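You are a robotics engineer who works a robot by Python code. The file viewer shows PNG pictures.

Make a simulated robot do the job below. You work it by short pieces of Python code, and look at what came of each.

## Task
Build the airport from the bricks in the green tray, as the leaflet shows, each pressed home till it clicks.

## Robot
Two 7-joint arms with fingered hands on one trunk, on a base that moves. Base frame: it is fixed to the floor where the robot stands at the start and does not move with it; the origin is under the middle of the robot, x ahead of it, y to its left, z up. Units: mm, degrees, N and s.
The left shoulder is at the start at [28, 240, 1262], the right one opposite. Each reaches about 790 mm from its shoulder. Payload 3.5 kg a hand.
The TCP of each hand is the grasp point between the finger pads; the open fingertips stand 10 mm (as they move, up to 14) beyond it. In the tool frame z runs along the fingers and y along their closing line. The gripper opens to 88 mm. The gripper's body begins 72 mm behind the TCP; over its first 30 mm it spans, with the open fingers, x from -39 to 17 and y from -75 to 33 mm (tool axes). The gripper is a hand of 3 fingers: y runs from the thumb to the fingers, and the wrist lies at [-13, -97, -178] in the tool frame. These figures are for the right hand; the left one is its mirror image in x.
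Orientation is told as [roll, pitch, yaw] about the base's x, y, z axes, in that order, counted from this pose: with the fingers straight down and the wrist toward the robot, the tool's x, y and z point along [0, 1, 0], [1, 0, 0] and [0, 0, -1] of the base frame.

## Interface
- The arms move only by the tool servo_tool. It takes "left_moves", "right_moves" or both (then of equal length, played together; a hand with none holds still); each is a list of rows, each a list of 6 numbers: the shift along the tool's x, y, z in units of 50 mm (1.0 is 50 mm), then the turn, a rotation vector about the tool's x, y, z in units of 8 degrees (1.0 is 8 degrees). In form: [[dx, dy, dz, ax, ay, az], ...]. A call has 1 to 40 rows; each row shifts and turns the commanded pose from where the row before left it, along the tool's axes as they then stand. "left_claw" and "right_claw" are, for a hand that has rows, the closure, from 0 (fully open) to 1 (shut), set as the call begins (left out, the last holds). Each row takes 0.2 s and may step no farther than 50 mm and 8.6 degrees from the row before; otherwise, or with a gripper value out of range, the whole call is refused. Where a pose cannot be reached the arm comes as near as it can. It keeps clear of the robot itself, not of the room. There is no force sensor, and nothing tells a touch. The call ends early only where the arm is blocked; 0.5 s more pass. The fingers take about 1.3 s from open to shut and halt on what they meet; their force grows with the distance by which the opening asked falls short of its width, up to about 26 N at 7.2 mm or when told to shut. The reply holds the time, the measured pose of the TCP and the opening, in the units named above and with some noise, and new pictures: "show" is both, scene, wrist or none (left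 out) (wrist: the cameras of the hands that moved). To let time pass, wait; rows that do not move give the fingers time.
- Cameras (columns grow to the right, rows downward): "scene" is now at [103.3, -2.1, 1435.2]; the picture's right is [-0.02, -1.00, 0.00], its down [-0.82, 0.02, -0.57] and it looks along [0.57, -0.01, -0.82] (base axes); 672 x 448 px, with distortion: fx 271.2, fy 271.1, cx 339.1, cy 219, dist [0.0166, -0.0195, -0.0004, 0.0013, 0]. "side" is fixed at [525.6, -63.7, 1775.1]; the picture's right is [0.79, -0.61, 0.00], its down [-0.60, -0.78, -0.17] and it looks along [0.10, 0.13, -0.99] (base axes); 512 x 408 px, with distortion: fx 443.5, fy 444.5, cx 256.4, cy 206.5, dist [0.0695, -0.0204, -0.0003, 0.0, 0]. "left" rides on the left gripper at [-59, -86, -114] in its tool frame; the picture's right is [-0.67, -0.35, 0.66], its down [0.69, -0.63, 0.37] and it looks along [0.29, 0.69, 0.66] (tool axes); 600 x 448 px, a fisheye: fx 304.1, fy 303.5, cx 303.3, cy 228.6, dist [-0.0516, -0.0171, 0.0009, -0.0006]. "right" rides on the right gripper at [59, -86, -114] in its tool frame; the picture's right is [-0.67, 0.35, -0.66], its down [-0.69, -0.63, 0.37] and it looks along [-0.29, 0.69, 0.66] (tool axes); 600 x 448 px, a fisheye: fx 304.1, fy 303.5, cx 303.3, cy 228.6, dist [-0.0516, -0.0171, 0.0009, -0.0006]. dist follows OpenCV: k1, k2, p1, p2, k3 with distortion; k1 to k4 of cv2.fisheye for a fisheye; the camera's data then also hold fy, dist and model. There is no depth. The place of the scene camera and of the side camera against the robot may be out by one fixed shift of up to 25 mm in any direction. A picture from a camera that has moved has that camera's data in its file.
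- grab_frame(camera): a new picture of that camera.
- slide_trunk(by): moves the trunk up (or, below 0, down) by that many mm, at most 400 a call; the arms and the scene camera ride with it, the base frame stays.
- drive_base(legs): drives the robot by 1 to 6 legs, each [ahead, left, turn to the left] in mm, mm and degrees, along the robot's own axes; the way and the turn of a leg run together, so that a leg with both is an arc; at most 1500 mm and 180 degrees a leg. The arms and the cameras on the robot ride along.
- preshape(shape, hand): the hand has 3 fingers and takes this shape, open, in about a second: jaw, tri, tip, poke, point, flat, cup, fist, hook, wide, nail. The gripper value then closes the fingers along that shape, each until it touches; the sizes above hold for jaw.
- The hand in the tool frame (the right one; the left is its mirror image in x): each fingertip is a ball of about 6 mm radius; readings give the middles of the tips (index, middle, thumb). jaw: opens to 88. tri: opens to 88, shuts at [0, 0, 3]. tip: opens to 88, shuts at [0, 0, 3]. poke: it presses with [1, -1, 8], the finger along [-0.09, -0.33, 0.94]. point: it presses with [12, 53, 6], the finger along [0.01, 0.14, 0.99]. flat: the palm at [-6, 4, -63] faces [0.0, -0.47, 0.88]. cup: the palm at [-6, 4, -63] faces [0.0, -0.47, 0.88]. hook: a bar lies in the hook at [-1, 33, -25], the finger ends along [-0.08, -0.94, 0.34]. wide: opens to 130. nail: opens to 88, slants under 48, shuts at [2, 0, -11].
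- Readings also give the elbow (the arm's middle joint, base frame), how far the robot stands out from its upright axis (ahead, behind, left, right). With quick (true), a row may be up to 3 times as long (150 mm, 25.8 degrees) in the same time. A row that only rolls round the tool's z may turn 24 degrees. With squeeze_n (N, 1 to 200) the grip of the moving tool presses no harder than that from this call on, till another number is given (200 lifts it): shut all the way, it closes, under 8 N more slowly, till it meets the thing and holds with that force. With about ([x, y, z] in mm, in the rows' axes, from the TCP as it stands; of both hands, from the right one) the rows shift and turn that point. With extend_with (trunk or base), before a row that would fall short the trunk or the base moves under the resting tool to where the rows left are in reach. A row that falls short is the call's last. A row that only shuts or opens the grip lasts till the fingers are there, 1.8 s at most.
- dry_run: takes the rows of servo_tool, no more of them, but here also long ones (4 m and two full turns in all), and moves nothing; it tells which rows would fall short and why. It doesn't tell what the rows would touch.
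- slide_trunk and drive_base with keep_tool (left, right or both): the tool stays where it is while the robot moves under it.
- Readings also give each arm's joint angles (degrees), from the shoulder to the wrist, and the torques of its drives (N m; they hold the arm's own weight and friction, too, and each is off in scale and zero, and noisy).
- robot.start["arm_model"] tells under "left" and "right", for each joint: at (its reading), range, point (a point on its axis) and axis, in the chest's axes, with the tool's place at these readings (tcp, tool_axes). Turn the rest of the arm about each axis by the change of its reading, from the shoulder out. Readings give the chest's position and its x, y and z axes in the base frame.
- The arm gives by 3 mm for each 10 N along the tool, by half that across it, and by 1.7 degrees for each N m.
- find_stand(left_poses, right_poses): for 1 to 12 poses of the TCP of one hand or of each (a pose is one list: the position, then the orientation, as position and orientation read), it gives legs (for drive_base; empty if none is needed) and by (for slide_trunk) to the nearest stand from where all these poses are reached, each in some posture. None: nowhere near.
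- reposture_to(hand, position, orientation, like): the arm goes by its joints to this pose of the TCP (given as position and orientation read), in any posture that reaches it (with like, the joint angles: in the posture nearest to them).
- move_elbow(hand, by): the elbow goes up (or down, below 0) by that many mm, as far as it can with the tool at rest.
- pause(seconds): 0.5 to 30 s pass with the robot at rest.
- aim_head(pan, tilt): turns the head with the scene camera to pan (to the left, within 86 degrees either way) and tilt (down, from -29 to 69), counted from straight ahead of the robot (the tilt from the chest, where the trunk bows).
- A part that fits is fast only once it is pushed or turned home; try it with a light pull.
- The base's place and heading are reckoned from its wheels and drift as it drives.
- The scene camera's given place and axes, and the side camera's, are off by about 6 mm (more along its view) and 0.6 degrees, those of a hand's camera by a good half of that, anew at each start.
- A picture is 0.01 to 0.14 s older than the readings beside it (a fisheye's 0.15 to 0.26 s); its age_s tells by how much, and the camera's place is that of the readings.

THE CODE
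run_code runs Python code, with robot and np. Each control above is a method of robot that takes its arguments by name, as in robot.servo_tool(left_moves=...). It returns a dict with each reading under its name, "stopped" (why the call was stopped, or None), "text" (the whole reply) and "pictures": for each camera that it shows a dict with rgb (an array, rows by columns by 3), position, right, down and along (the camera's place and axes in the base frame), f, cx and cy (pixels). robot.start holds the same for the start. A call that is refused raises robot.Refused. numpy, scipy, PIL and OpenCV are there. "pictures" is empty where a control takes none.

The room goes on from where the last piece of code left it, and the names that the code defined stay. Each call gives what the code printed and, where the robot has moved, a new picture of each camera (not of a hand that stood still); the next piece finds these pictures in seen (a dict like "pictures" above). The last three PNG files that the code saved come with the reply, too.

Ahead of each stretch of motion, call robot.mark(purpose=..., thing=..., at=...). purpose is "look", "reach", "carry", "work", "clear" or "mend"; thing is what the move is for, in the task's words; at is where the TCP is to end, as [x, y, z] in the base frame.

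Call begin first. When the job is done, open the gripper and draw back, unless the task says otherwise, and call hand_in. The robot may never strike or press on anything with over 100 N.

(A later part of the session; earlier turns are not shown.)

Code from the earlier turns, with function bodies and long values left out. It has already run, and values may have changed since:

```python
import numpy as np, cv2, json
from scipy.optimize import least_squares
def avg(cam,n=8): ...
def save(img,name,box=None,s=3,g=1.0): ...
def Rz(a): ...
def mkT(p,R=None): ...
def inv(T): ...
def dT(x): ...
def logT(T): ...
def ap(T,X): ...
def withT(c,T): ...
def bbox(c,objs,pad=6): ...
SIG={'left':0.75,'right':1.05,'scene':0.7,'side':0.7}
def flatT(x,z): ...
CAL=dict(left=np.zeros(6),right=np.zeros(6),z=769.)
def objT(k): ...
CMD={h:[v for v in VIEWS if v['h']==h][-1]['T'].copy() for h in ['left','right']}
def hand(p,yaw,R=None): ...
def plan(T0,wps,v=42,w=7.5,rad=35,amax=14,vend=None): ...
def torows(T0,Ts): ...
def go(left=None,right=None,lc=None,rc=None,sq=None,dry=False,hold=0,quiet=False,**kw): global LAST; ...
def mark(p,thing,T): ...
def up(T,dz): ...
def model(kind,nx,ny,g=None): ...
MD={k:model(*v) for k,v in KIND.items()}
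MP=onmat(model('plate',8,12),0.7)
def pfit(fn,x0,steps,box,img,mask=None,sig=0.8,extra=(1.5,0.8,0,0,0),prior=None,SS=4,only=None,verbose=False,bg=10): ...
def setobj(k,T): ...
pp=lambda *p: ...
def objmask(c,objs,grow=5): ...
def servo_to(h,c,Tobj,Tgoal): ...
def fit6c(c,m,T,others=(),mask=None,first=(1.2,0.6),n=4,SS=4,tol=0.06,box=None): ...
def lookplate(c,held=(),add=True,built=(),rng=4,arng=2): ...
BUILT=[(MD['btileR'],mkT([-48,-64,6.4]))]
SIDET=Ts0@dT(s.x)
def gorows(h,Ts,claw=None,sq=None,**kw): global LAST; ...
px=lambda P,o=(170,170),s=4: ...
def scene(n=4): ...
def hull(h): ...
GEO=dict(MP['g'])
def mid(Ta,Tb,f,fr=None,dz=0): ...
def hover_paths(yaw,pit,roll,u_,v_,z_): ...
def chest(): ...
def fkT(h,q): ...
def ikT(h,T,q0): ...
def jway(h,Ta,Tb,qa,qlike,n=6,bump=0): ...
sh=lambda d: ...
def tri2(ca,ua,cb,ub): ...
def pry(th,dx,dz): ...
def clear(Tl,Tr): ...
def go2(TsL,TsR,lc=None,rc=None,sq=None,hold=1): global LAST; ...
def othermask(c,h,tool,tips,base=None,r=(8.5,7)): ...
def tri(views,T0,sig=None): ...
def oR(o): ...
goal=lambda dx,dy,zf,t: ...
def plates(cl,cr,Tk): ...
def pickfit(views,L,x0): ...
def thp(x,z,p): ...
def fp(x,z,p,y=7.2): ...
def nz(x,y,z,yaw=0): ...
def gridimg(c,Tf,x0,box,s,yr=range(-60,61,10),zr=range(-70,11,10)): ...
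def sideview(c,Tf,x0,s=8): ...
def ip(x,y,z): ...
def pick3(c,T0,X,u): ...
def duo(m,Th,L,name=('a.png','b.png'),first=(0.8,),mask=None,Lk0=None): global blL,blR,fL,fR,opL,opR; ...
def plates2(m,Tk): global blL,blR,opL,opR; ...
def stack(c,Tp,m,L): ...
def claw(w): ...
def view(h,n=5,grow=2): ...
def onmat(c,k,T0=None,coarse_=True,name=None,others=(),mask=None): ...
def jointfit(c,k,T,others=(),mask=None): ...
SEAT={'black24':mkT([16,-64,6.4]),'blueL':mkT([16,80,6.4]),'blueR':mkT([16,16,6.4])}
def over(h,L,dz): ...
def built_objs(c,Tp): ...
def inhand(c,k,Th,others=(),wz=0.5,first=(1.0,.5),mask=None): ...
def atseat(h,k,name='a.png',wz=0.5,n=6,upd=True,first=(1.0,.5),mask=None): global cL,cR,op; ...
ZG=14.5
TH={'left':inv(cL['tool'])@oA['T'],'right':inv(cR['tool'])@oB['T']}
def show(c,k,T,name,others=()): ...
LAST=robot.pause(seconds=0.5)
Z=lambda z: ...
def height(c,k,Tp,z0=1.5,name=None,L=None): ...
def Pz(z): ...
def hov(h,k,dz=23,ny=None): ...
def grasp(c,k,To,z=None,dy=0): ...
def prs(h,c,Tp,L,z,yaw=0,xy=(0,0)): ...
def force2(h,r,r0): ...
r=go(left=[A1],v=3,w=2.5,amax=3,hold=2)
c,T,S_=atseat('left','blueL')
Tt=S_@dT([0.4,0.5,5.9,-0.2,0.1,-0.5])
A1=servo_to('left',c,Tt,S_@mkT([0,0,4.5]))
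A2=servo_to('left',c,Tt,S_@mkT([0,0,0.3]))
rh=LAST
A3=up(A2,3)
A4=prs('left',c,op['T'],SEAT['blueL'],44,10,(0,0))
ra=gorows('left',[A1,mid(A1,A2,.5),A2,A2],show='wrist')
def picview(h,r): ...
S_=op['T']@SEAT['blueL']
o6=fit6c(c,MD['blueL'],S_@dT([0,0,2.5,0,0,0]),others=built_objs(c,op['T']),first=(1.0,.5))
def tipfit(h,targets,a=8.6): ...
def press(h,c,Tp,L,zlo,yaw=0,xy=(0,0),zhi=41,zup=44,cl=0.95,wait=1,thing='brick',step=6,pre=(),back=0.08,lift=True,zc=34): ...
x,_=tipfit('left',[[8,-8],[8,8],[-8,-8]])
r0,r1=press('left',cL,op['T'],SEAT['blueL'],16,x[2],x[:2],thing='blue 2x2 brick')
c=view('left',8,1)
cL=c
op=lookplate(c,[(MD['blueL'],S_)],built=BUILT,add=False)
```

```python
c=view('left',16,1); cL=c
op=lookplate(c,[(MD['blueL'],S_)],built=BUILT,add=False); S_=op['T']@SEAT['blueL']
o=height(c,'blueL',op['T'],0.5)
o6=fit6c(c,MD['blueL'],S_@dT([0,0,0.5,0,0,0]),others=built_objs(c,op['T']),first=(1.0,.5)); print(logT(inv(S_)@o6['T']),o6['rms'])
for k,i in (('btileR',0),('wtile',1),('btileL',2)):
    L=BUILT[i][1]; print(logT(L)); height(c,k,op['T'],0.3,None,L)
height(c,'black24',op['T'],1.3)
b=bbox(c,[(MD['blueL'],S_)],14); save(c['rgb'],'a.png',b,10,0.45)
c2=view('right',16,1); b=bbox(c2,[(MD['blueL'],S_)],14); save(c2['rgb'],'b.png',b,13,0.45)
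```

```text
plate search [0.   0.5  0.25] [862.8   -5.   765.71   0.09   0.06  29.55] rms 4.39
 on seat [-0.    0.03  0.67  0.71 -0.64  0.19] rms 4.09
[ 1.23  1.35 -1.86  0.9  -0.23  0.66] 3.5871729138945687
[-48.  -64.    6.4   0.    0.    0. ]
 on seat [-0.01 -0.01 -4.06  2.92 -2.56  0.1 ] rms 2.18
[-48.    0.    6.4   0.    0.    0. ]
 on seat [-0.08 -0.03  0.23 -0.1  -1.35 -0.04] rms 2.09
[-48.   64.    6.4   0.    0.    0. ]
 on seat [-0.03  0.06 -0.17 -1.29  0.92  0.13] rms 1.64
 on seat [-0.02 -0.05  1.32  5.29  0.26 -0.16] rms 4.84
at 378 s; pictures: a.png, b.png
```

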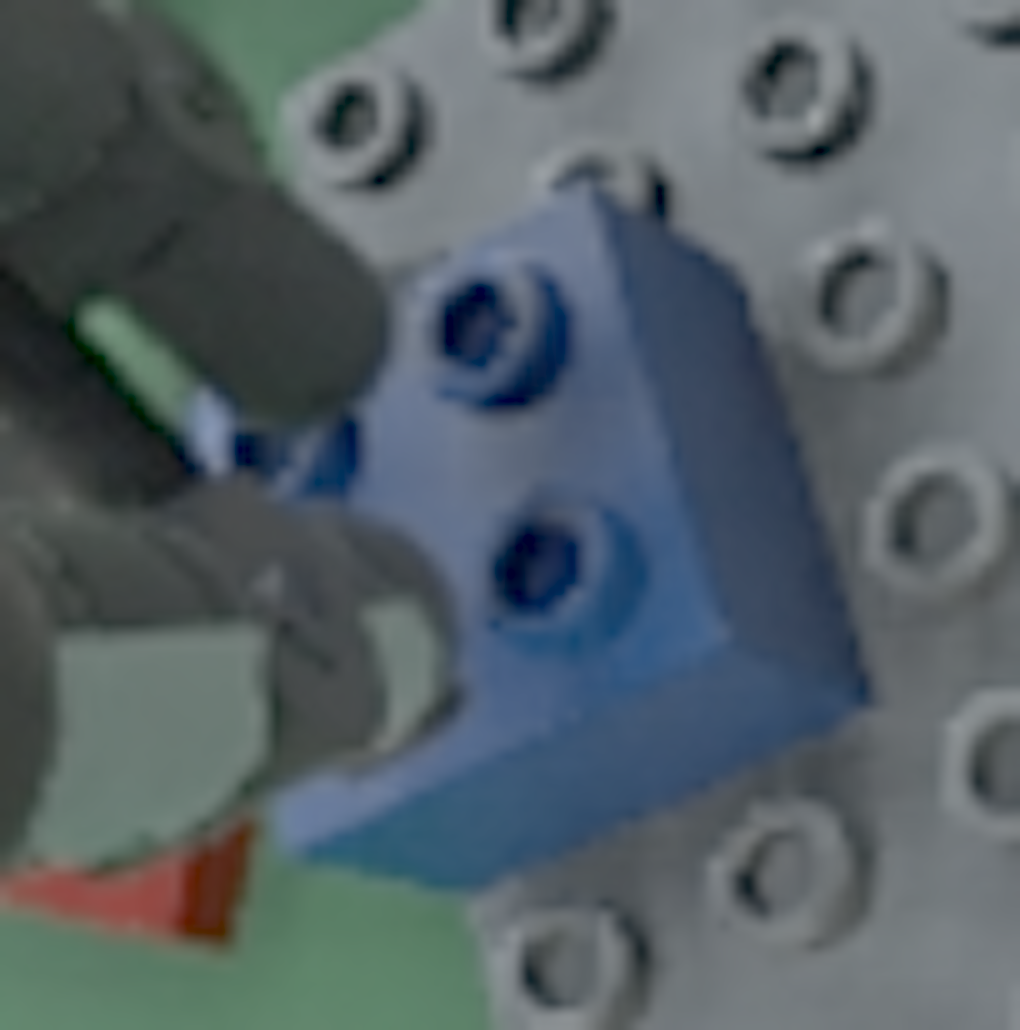

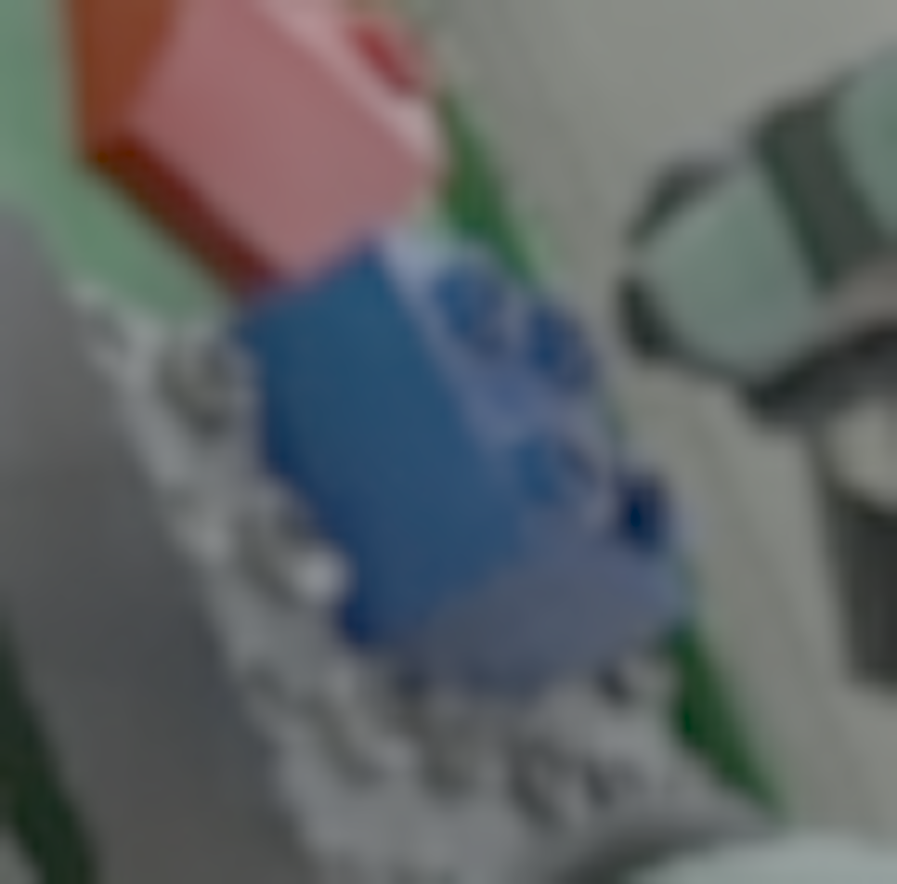

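```python
import types
bl=built_objs(c,op['T'])
o=jointfit(c,'blueL',S_@mkT([0,0,0.3]),bl)
def geofit(c,k,S_,bl,zfix=None,names=('gap','sr','sh','hr','hb')):
    m0=MD[k]; box=bbox(c,[(m0,S_)],9)
    def fn(x):
        G2=dict(m0['g']); G2.update(dict(zip(names,x[1:]))); return c,list(bl)+[(model(m0['kind'],m0['nx'],m0['ny'],G2),S_@mkT([0,0,x[0]]))]
    x0=np.r_[0.3 if zfix is None else zfix,[m0['g'][n] for n in names]]
    o=pfit(fn,x0,[.3]+[.2]*len(names),box,c['rgb'],c['mask'],SIG[c['h']],(0.3,0,0,0,0,0,0),only=[len(bl)],prior=(x0,[3 if zfix is None else .001]+[.7]*len(names)))
    print(k,'z',round(o['x'][0],2),dict(zip(names,o['x'][1:].round(2))),o['sd'].round(2),round(o['rms'],3))
geofit(c,'blueL',S_,bl); geofit(c,'blueL',S_,bl,0.0); geofit(c,'blueL',S_,bl,None,('gap',))
# plate's own stud sizes in this picture
def platefit(c,T,names=('sr','sh','hr')):
    mk=c['mask']&objmask(c,[(m,T@L) for m,L in BUILT]+[(MD['blueL'],S_)],6); box=bbox(c,[(MD['blueL'],S_)],70)
    def fn(x):
        G2=dict(MP['g']); G2.update(dict(zip(names,x[3:]))); return c,[(model(MP['kind'],MP['nx'],MP['ny'],G2),T@mkT(x[:3]))]
    x0=np.r_[0,0,0,[MP['g'][n] for n in names]]
    o=pfit(fn,x0,[.3]*3+[.2]*len(names),box,c['rgb'],mk,SIG[c['h']],(0.3,0,0,0,0),prior=(x0,[2,2,.3]+[.7]*len(names))); print('plate',o['x'].round(2),o['sd'].round(2),round(o['rms'],2))
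platefit(c,op['T'])
```

```text
blueL [ 1.06  1.14 -1.94  1.12 -0.41  0.49] [ 0.22  4.39  4.29  2.85 19.33] [0.78 0.07 0.05 0.12 0.05 0.24] 3.542
blueL z 0.53 {'gap': np.float64(0.36), 'sr': np.float64(4.31), 'sh': np.float64(4.27), 'hr': np.float64(2.91), 'hb': np.float64(18.56)} [0.13 0.04 0.05 0.11 0.05 0.14] 3.678
blueL z 0.0 {'gap': np.float64(0.42), 'sr': np.float64(4.3), 'sh': np.float64(4.3), 'hr': np.float64(2.91), 'hb': np.float64(19.06)} [0.   0.04 0.05 0.12 0.05 0.1 ] 3.729
blueL z 0.12 {'gap': np.float64(0.39)} [0.05 0.04] 3.869
plate [0.04 0.   0.21 4.59 3.75 2.93] [0.02 0.01 0.04 0.01 0.04 0.01] 4.25
at 378 s; pictures: none, as the robot has not moved
```

```python
GB=dict(GEO); GB.update(gap=0.38,sr=4.4)
for k,m in list(MD.items()):
    if m['kind']!='tile':
        m2=model(m['kind'],m['nx'],m['ny'],GB)
        m2['lab']=m['lab'].copy(); m2['nl']=m['nl']; MD[k]=m2
BUILT[3]=(MD['black24'],BUILT[3][1]); BUILT.append((MD['blueL'],SEAT['blueL']))
height(c,'black24',op['T'],1.3); height(c,'blueL',op['T'],.3)
K1=prs('left',c,op['T'],SEAT['black24'],41,-20,(0,4))
print([round(clear(T_,CMD['right'])) for T_ in plan(CMD['left'],[K1,up(K1,-12)])])
assert min(clear(T_,CMD['right']) for T_ in plan(CMD['left'],[K1,up(K1,-12)]))>35
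r0,r1=press('left',cL,op['T'],SEAT['black24'],12,-20,(0,4),cl=0.92,back=0,thing='black 2x4 brick',pre=[mid(CMD['left'],K1,.5,dz=6)])
c=view('left',8,1); cL=c
op=lookplate(c,[],built=BUILT,add=False,rng=6)
o=height(c,'black24',op['T'],0.5,'a.png')
save(r0['pictures']['left']['rgb'],'b.png',[240,200,420,380],5,0.5)
```

```text
on seat [-0.03 -0.02  1.33  5.16  0.06  0.03] rms 4.73
 on seat [ 0.    0.    0.34  0.68 -0.33  0.17] rms 3.66
[66, 59, 51, 46, 46, 49, 50, 46]
left t 381.5 stop None pos [908.9, -47.1, 803.3] err [ 1.16  0.98 18.27] w 9.1 tips [[-3.7, 8.9, 3.1], [9.6, 8.9, 2.6], [-0.4, -10.1, 1.3]] tq [-5.24, -4.72, -2.81, 8.15, 1.56, -0.23, -0.28]
left t 383.0 stop None pos [907.5, -50.3, 818.0] err [-0.24 -2.22  0.97] w 7.8 tips [[-3.7, 8.9, 3.1], [9.0, 9.8, 4.1], [-0.4, -10.1, 1.3]] tq [14.93, 5.41, 2.74, -2.54, -0.23, 0.15, -0.02]
 press force [11.  -0.8 31. ] TCP over seat [ 3.3  4.7 31.3]
 plate search [1.  0.5 0. ] [863.12  -3.89 765.95   0.04  -0.02  29.53] rms 4.95
 on seat [ 0.01 -0.01  0.05  0.3  -0.12  0.06] rms 5.02
at 383 s; pictures: scene, left, side, a.png, b.png
```

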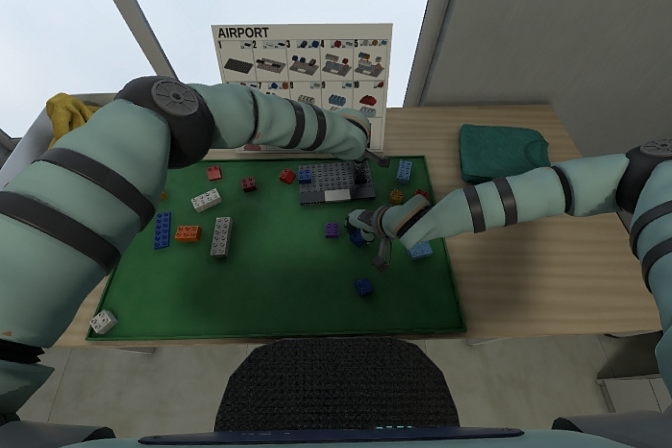

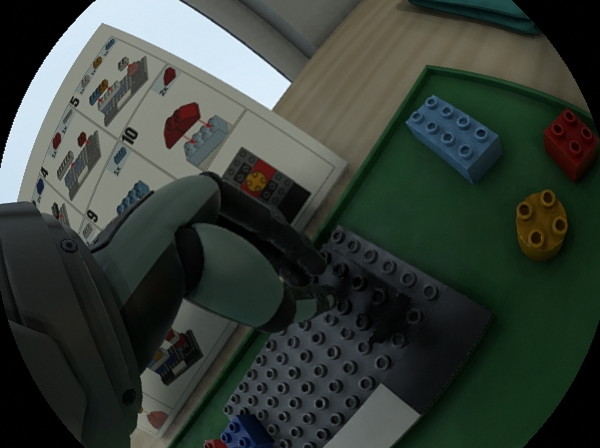

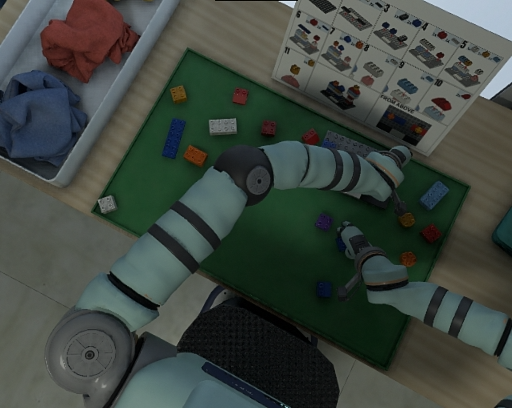

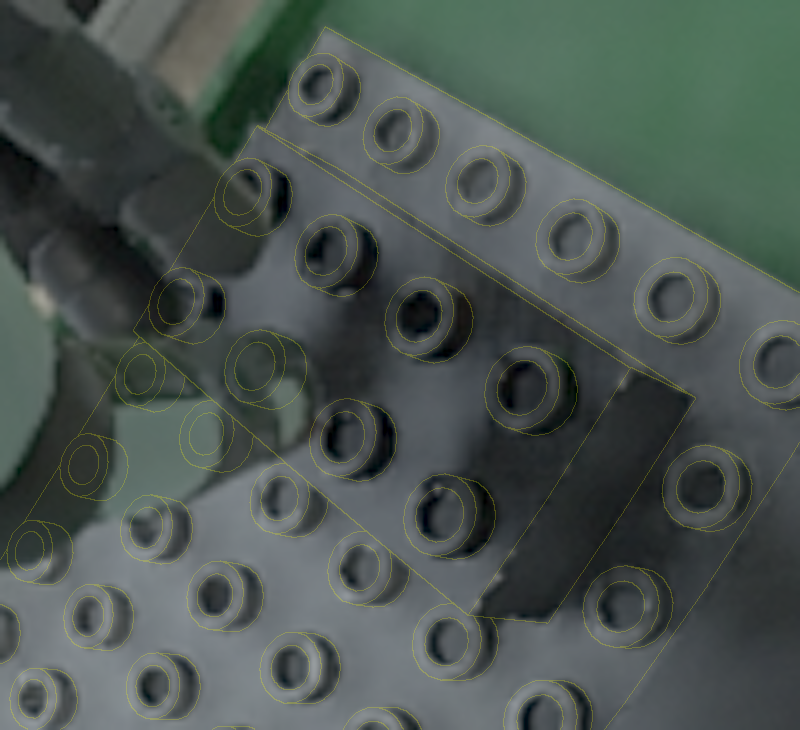

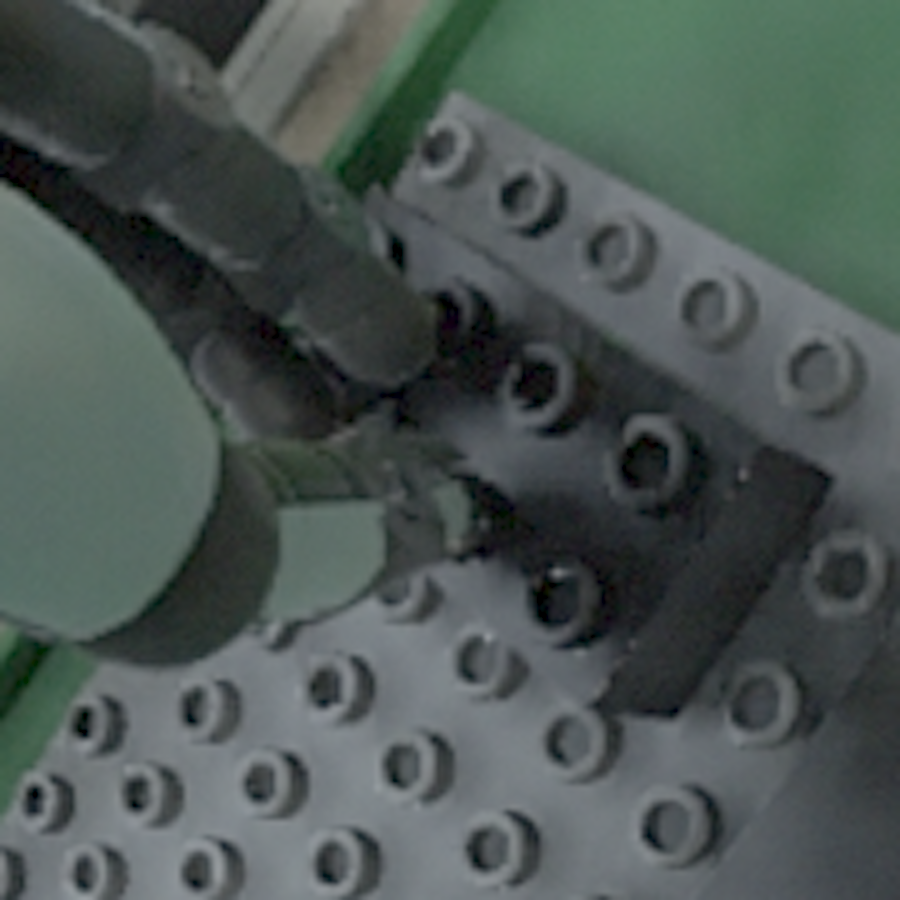

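```python
def nominalTH(h,k,z=None):
    s=-1 if h=='left' else 1; L=16*MD[k]['nx']
    return inv(hand([0.4,s*1.15,ZG if z is None else z],s*np.degrees(2.3/(L+2))))
setobj('plate',op['T'])
cR=view('right',6,1); TH['right']=nominalTH('right','blueR')
Tb_=inhand(cR,'blueR',TH['right'],(),0.3); TH['right']=inv(cR['tool'])@Tb_
HR=over('right',SEAT['blueR'],10); HL=hov('left','w26',24)
TsL=plan(CMD['left'],[mid(CMD['left'],HL,.15,dz=22),mid(CMD['left'],HL,.8,dz=25),HL])
TsR=[CMD['right']]*1+plan(CMD['right'],[up(CMD['right'],24),mid(CMD['right'],HR,.6,dz=30),HR],v=26,amax=8,rad=18)
def pad(A,B):
    n=max(len(A),len(B)); return A+[A[-1]]*(n-len(A)),B+[B[-1]]*(n-len(B))
def chk(TsL,TsR,lim=38):
    A,B=pad(TsL,TsR); cl=np.array([clear(a_,b_) for a_,b_ in zip(A,B)]).round(); print('clear',cl)
    r=robot.dry_run(left_moves=torows(CMD['left'],A),right_moves=torows(CMD['right'],B)); print(r['text'].split('\n')[0:3])
    for h,Ts in (('left',A),('right',B)):
        H=hull(h); print(h,'minz',np.array([(ap(T_,H[:,:3])[:,2]-H[:,3]).min()-CAL['z'] for T_ in Ts]).round())
    return cl.min()>lim and 'every row is in reach' in r['text']
print(chk(TsL,TsR))
```

```text
in hand: fit vs before [-1.17 -0.64 -0.74 -0.53  2.69  3.3 ] rms 2.2
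clear [ 49.  39.  41.  37.  67.  48.  54.  95.  99. 114. 134. 143. 148.]
['every row is in reach', 'left fingertips at the last pose, as now bent (base frame): [[603.0, 159.0, 801.0], [616.0, 163.0, 801.0], [600.0, 178.0, 802.0]]', 'right fingertips at the last pose, as now bent (base frame): [[879.0, 30.0, 799.0], [887.0, 18.0, 799.0], [853.0, 9.0, 798.0]]']
left minz [45. 52. 59. 61. 60. 60. 59. 58. 57. 51. 40. 33. 30.]
right minz [ 3.  8. 20. 28. 32. 35. 39. 41. 38. 31. 25. 21. 20.]
False
at 383 s; pictures: scene, side
```

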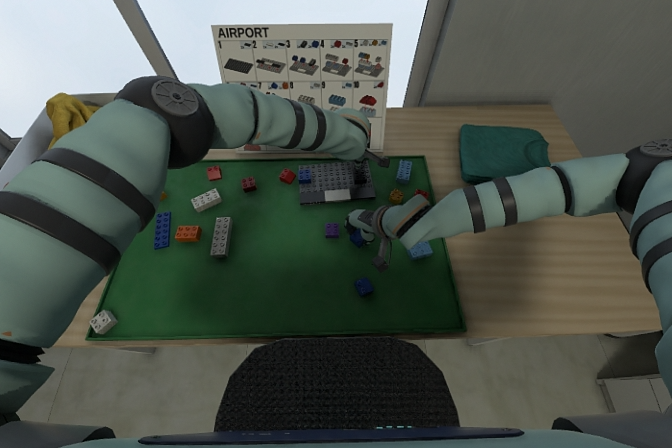

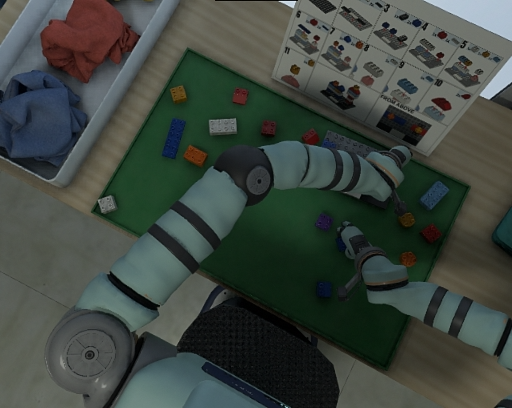

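```python
W1=mid(CMD['left'],HL,.3,fr=.15,dz=24); W1[:3,3]+=Rz(29.5)@np.array([55,35,0])
TsL=plan(CMD['left'],[W1,mid(CMD['left'],HL,.8,dz=25),HL])
TsR=[CMD['right']]*3+plan(CMD['right'],[up(CMD['right'],28),mid(CMD['right'],HR,.6,dz=30),HR],v=28,amax=9,rad=18)
assert chk(TsL,TsR)
mark('carry','blue 2x2 brick',HR)
r=go2(TsL,TsR,lc=claw(48),sq=10,hold=2)
c,T,S_=atseat('right','blueR')
cL=view('left',6,1); oW=onmat(cL,'w26',name='b.png')
```

```text
clear [ 50.  46.  59.  83.  94. 100. 114.  82.  85. 109.  95. 109. 127. 141. 148.]
['every row is in reach', 'left fingertips at the last pose, as now bent (base frame): [[603.0, 159.0, 801.0], [616.0, 163.0, 801.0], [600.0, 178.0, 802.0]]', 'right fingertips at the last pose, as now bent (base frame): [[879.0, 30.0, 799.0], [887.0, 18.0, 799.0], [853.0, 9.0, 798.0]]']
left minz [43. 47. 52. 58. 61. 61. 60. 60. 59. 58. 57. 51. 40. 33. 30.]
right minz [ 3.  3.  3.  9. 22. 32. 35. 38. 41. 40. 33. 26. 21. 20. 20.]
left t 387.3 stop None pos [605.4, 168.7, 805.2] err [-0.04 -2.24  0.64] w 46.1 elb [432.1, 262.7, 1237.1] q [102.3, 62.6, -144.1, 98.7, 3.2, 33.3, 40.3]
right t 387.3 stop None pos [869.6, 18.6, 801.6] err [ 0.19 -1.14  4.05] w 15.4 elb [764.4, -313.7, 1082.7] q [80.0, 21.3, -88.6, 70.2, 55.5, -64.8, 100.5]
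 plate search [ 0.5  -0.5   0.25] [863.21  -4.47 766.63  -0.04   0.16  29.58] rms 3.11
 in hand: fit vs before [ 22.78 -17.89 -29.14 -12.22   3.31  -5.16] rms 6.9
 rel seat [ 10.63  -9.77  -0.6  -12.12   3.24  -4.95] | by hold [-0.64  0.23 13.85  0.1  -0.05  0.21]
  w26 moved [ 2.6   1.5  -0.07] rms 4.6 tips rel part [ 28.9  -9.8  34.3  30.6   4.1  35.3 -30.3  -1.6  36.5]
at 387 s; pictures: scene, right, left, side, a.png, b.png
```

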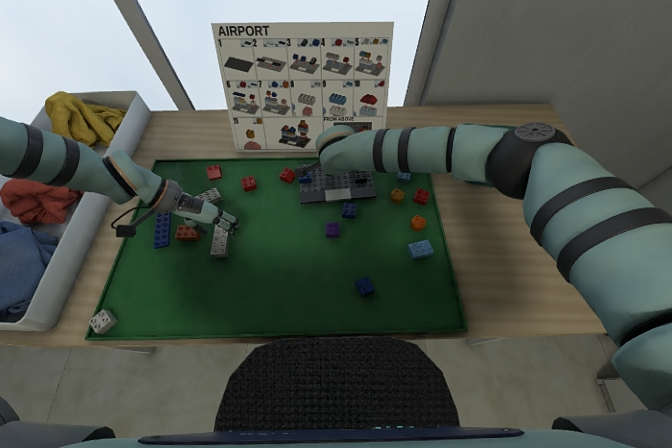

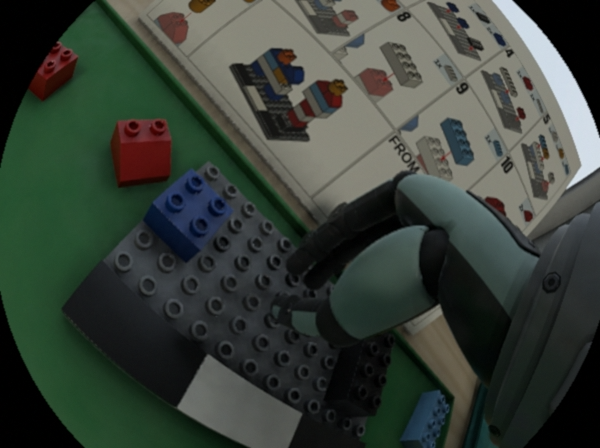

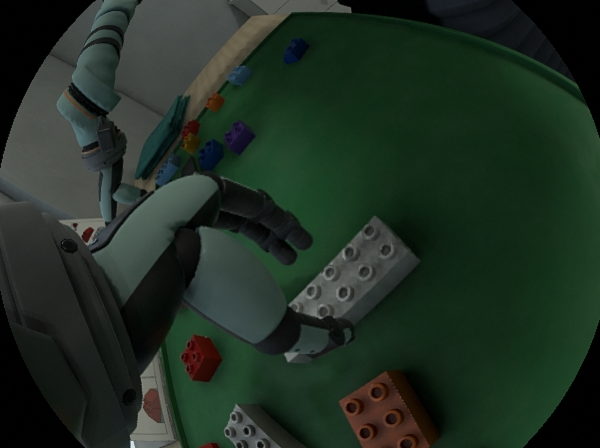

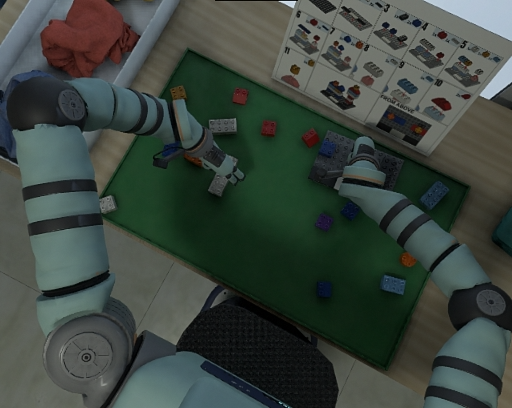

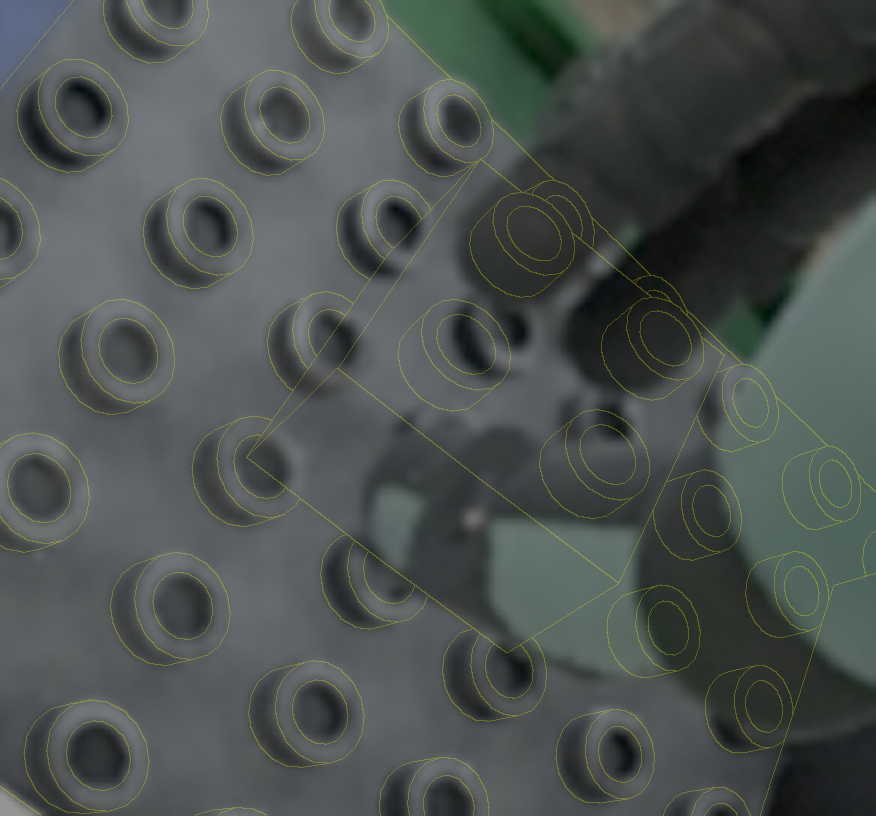

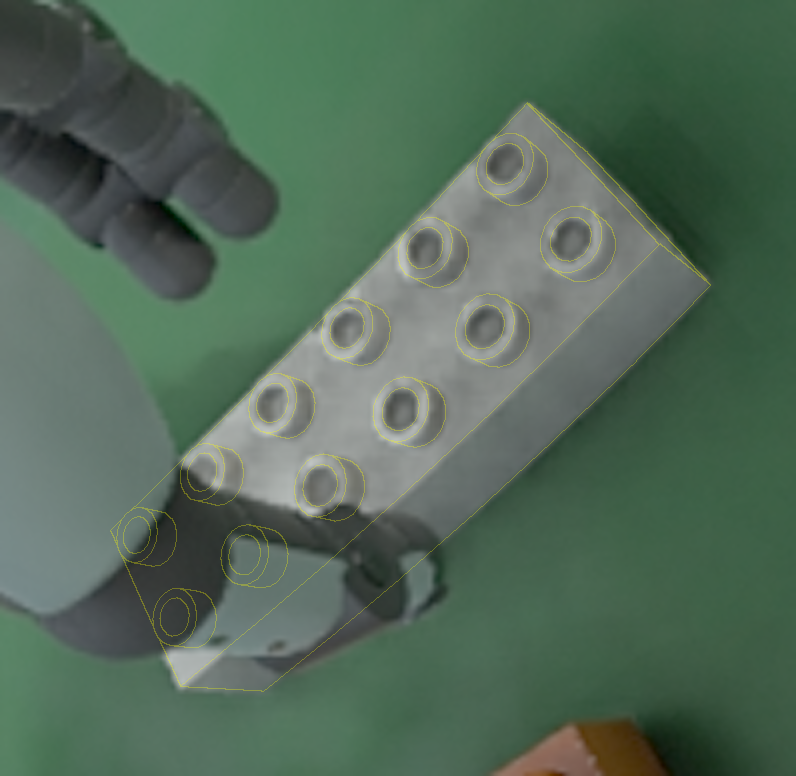

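```python
s_=scene(10); sd_=withT(avg('side',10),SIDET)
save(s_['rgb'],'a.png',[320,185,380,245],14,0.5); save(sd_['rgb'],'b.png',[320,180,380,240],14,0.5); save(cL['rgb'],'c.png',[180,115,260,195],11,0.5)
```

```text
at 387 s; pictures: a.png, b.png, c.png
```

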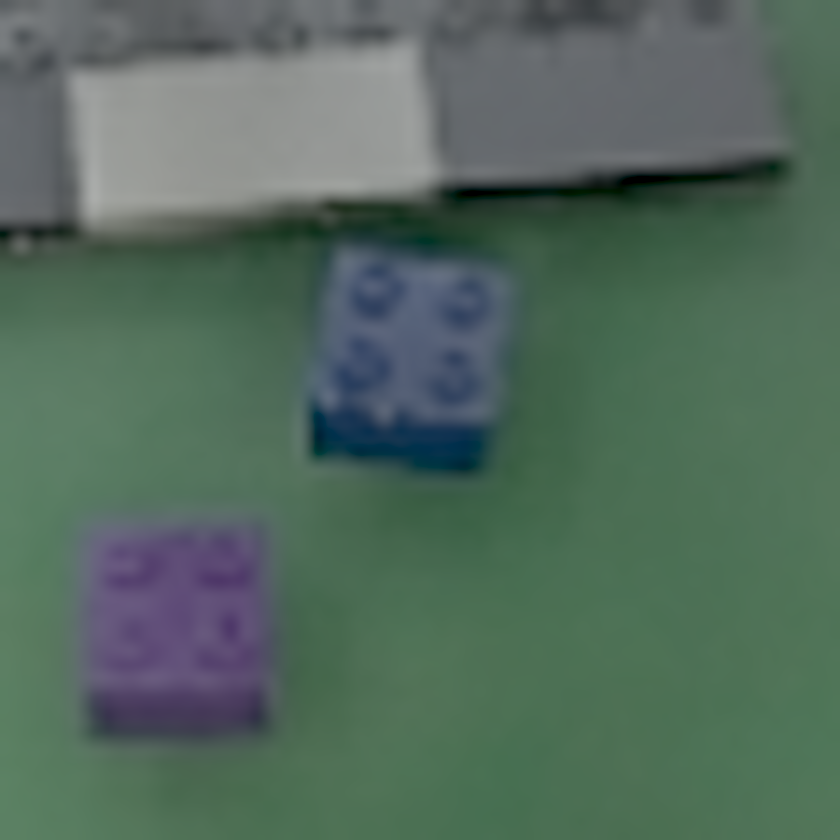

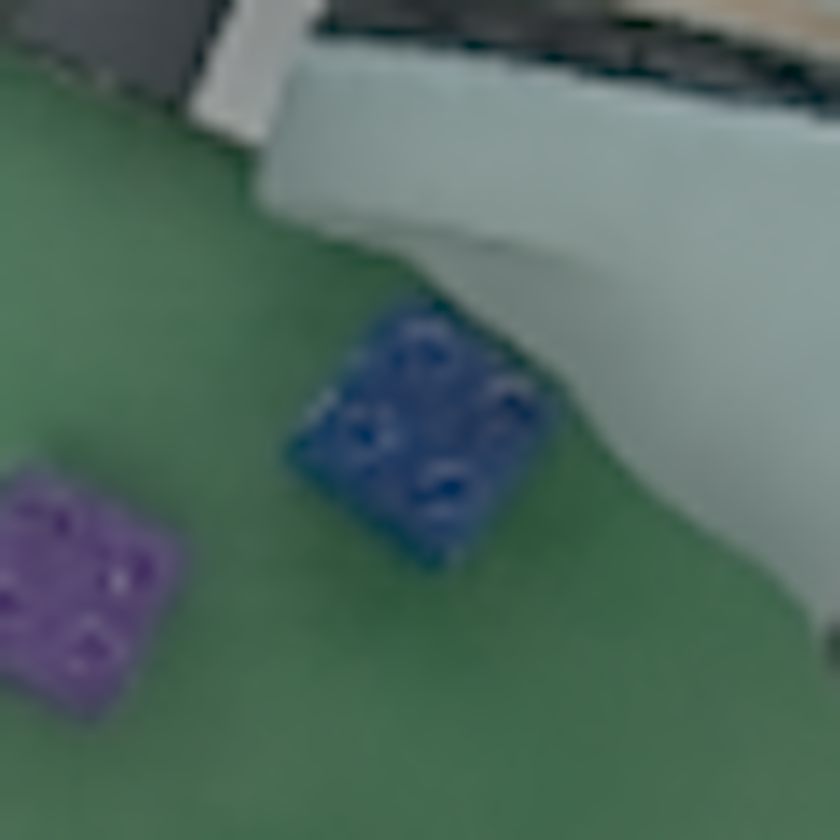

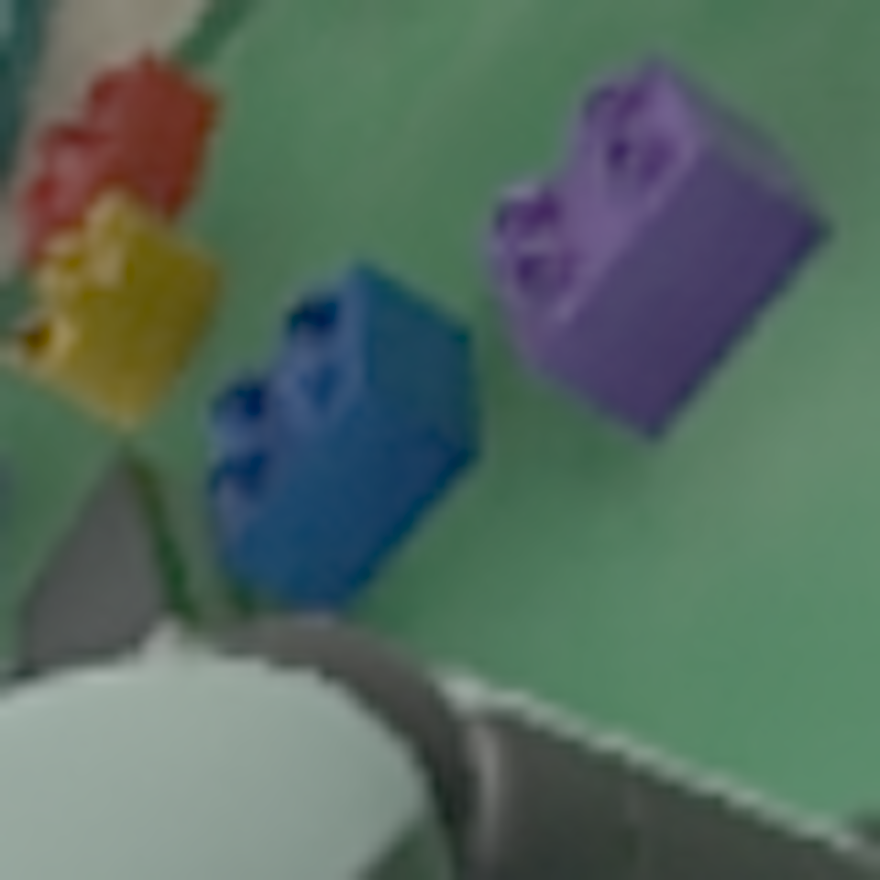

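```python
H=15.6
Xt=[[H,H,19.2],[H,-H,19.2],[-H,-H,19.2],[-H,H,19.2]]
T0=flatT([795,-72,15],CAL['z'])
Ta_=pick3(s_,T0,Xt,px([[332,240],[520,258],[497,422],[308,400]],(320,185),14))
Tb_=pick3(sd_,T0,Xt,px([[412,290],[565,405],[448,562],[295,445]],(320,180),14))
Pa=pick3(s_,objT('purple'),Xt,px([[85,520],[268,515],[270,688],[82,692]],(320,185),14))
for T_ in (Ta_,Tb_): print(logT(T_).round(1), logT(inv(objT('plate'))@T_).round(1))
print('purple',logT(Pa).round(1), logT(inv(Ta_)@Pa).round(1))
```

```text
pick [-5.14  1.03  0.93] [ 0.3  0.3 -0.5  0.5 -0.2 -0.4  0.4 -0.3]
pick [-6.27  1.26 -0.34] [-0.2  0.2 -0.1  0.3  0.2 -0.2  0.  -0.2]
pick [ 0.09  0.66 -0.  ] [-0.1  0.2  0.   0.3  0.1 -0.2 -0.  -0.3]
[789.8 -72.3 766.1   0.    0.   15.9] [-97.6 -23.4   0.    0.    0.  -13.6]
[788.6 -72.4 766.1   0.    0.   14.7] [-98.6 -22.9   0.    0.    0.  -14.9]
purple [724.3 -56.6 766.1   0.    0.   24.6] [-58.6  33.    0.    0.    0.    8.7]
at 387 s; pictures: none, as the robot has not moved
```

```python
setobj('blueR',flatT([789.3,-72.3,15.3],CAL['z'])); setobj('w26',oW['T'])
HR=hov('right','blueR',19); HR[:3,3]+=[0,1,-3]
GL=grasp(cL,'w26',oW['T'])
TsL=plan(CMD['left'],[up(GL,12),GL],rad=6,amax=8); TsR=plan(CMD['right'],[mid(CMD['right'],HR,.6,dz=8),HR])
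assert chk(TsL,TsR)
mark('mend','blue 2x2 brick',HR)
r=go2(TsL,TsR,rc=claw(40),hold=2)
cR=view('right',6,1); oB=onmat(cR,'blueR',coarse_=False,name='a.png',others=built_objs(cR,objT('plate')))
cL=view('left',6,1); oW=onmat(cL,'w26',coarse_=False,name='b.png')
print(logT(inv(objT('plate'))@oB['T']))
```

```text
clear [148. 152. 160. 171. 174. 176.]
['every row is in reach', 'left fingertips at the last pose, as now bent (base frame): [[613.0, 141.0, 778.0], [626.0, 146.0, 778.0], [594.0, 197.0, 779.0]]', 'right fingertips at the last pose, as now bent (base frame): [[798.0, -63.0, 797.0], [803.0, -76.0, 797.0], [775.0, -77.0, 798.0]]']
left minz [24. 11.  6.  6.  6.  6.]
right minz [21. 23. 26. 26. 23. 22.]
left t 389.1 stop None pos [607.7, 168.7, 780.4] err [ 0.04 -2.97 -0.38] w 46.1 elb [427.9, 269.9, 1204.5] q [94.3, 62.7, -136.5, 94.7, -4.8, 33.3, 45.2]
right t 389.1 stop None pos [790.2, -72.9, 800.4] err [ 0.82 -2.81  3.84] w 40.1 elb [780.9, -374.1, 1081.9] q [75.4, 32.3, -90.1, 101.1, 58.5, -92.3, 131.9]
  blueR moved [-0.46 -0.78 -0.49] rms 2.8 tips rel part [ 26.2   7.7  31.1  27.6  -6.   31.5 -25.8  -2.3  32.9]
  w26 moved [-1.38 -0.76  0.25] rms 4.0 tips rel part [ 31.   -7.7  10.3  32.9   6.2  11.2 -28.1   1.4  12.3]
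[-98.58 -23.78   0.     0.     0.   -14.72]
at 389 s; pictures: scene, right, left, side, a.png, b.png
```

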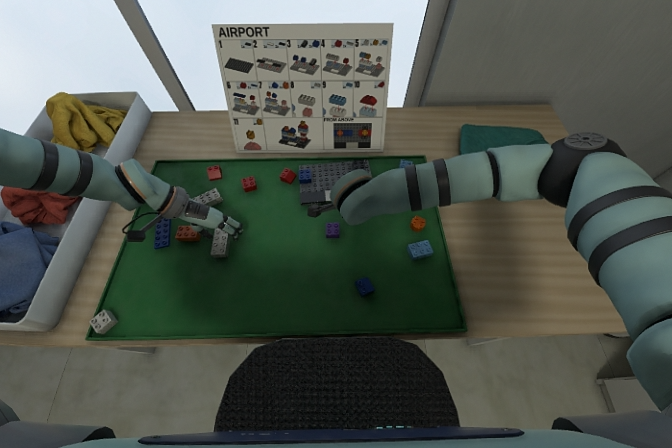

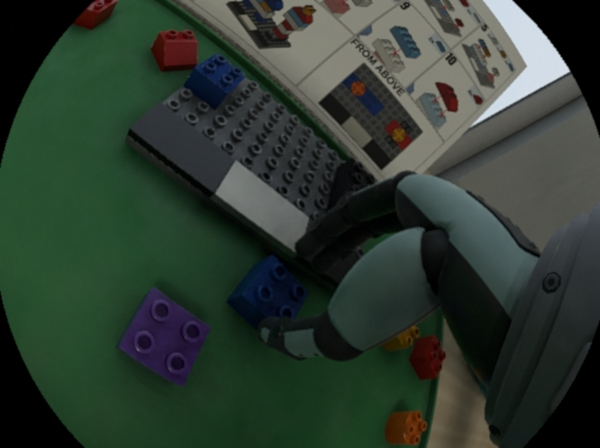

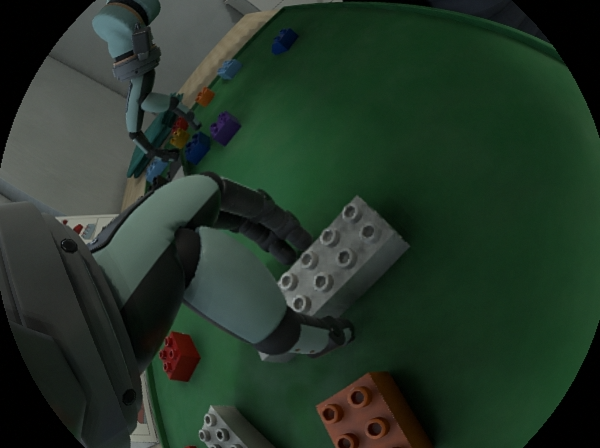

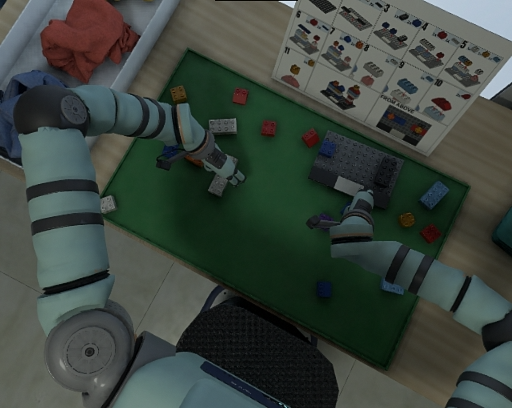

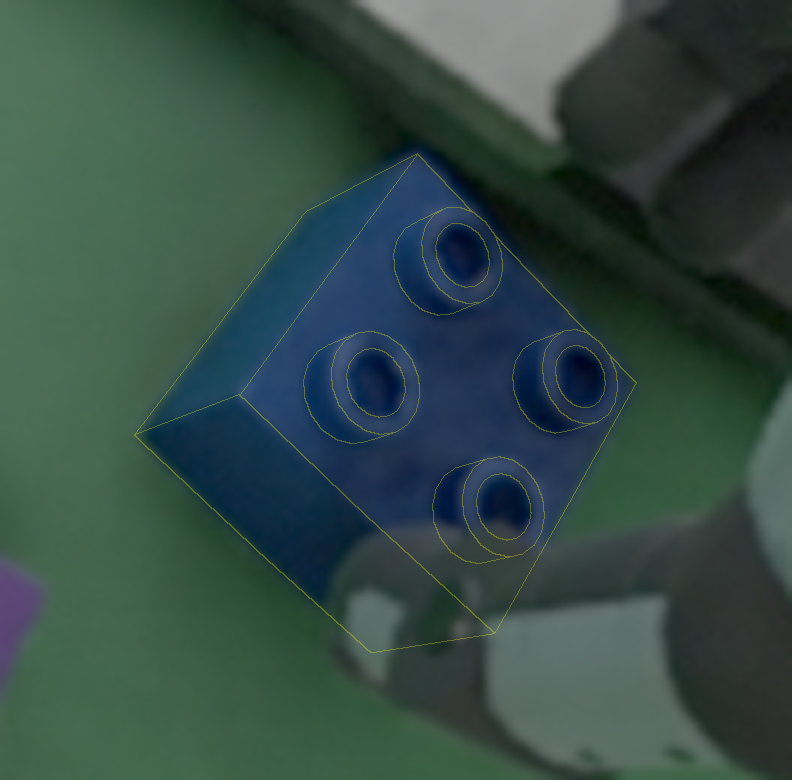

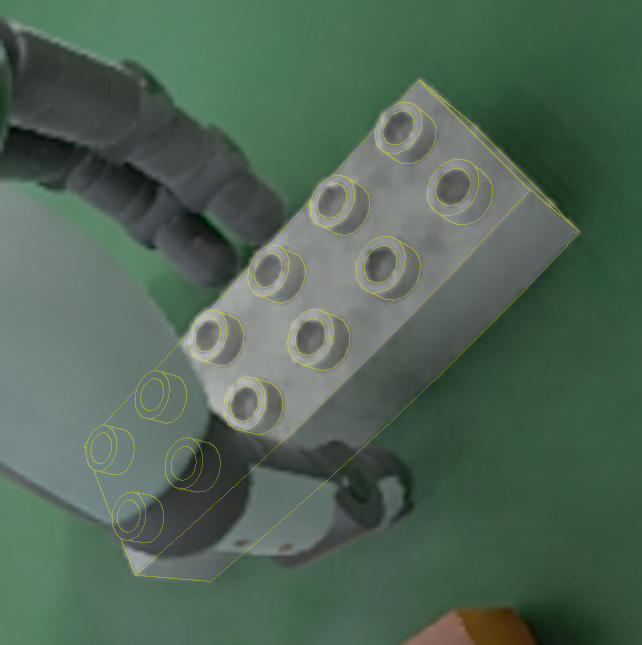

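```python
GR=grasp(cR,'blueR',oB['T']@mkT([-0.7,0,0])); GL=grasp(cL,'w26',oW['T'],z=15)
mark('mend','blue 2x2 brick',GR)
r=go(left=[GL],right=[up(GR,10),GR],rad=5,amax=8)
r=go2([GL]*4,[GR]*4,lc=claw(14),rc=claw(14),sq=200,hold=1)
print(r['left_fingertips'],r['right_fingertips'])
cR=view('right',6,1); cL=view('left',10,1)
TH['right']=nominalTH('right','blueR'); Tb_=inhand(cR,'blueR',TH['right'],(),0.3); TH['right']=inv(cR['tool'])@Tb_; show(cR,'blueR',Tb_,'a.png')
TH['left']=nominalTH('left','w26',15); Tw_=inhand(cL,'w26',TH['left'],(),0.3); TH['left']=inv(cL['tool'])@Tw_; show(cL,'w26',Tw_,'b.png')
print(logT(Tb_),logT(Tw_))
b=bbox(cL,[(MD['blueR'],Tb_)],30); save(cL['rgb'],'c.png',b,10,0.5)
```

```text
left n 3 t 390.1 stop None pos [606.0, 171.3, 781.0] err [-0.6  -1.87 -0.61] [-0.31 -0.14  0.22] w 46.1 tips [[-4.6, 29.2, 4.0], [9.4, 30.1, 3.0], [0.0, -30.4, 1.8]] elb [424.6, 269.8, 1206.8] q [93.2, 63.6, -135.0, 94.6, -7.0, 33.3, 47.1] tq [12.08, 5.98, 2.22, -0.75, 0.08, 0.39, -0.04] chest z 1166.7
right n 3 t 390.1 stop None pos [787.6, -71.1, 780.4] err [-0.39 -1.44  3.92] [0.16 0.07 0.12] w 40.1 tips [[5.3, 25.8, 3.5], [-8.5, 26.1, 3.1], [-0.5, -26.9, 1.6]] elb [773.0, -371.6, 1069.5] q [74.0, 30.1, -91.8, 97.7, 56.3, -90.6, 132.8] tq [12.2, 2.06, 2.08, 1.74, -0.28, -0.37, -0.01] chest z 1166.7
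left t 392.4 stop None pos [605.8, 171.1, 781.5] err [-0.8  -2.07 -0.11] w 17.6 elb [423.3, 273.1, 1204.6] q [93.2, 63.6, -135.0, 94.6, -7.0, 33.4, 47.1]
right t 392.4 stop None pos [786.4, -71.6, 780.5] err [-1.59 -1.94  4.02] w 19.4 elb [774.5, -368.7, 1071.9] q [74.0, 30.2, -91.8, 98.0, 56.3, -90.7, 132.9]
[[-4.3, 13.3, 2.9], [8.4, 15.0, 3.9], [-0.4, -19.2, 4.0]] [[3.8, 16.3, 3.3], [-9.4, 15.8, 3.3], [1.9, -15.7, 2.6]]
 in hand: fit vs before [ 0.78 -1.4  -0.52 -0.79  0.66 -0.25] rms 2.8
 in hand: fit vs before [-1.84  0.04  1.48 -0.26  2.31 -0.16] rms 8.5
[787.44 -73.69 765.71  -0.77   0.55  14.48] [606.54 172.27 767.52   0.74   2.01 -62.32]
at 392 s; pictures: scene, right, left, side, a.png, b.png, c.png
```

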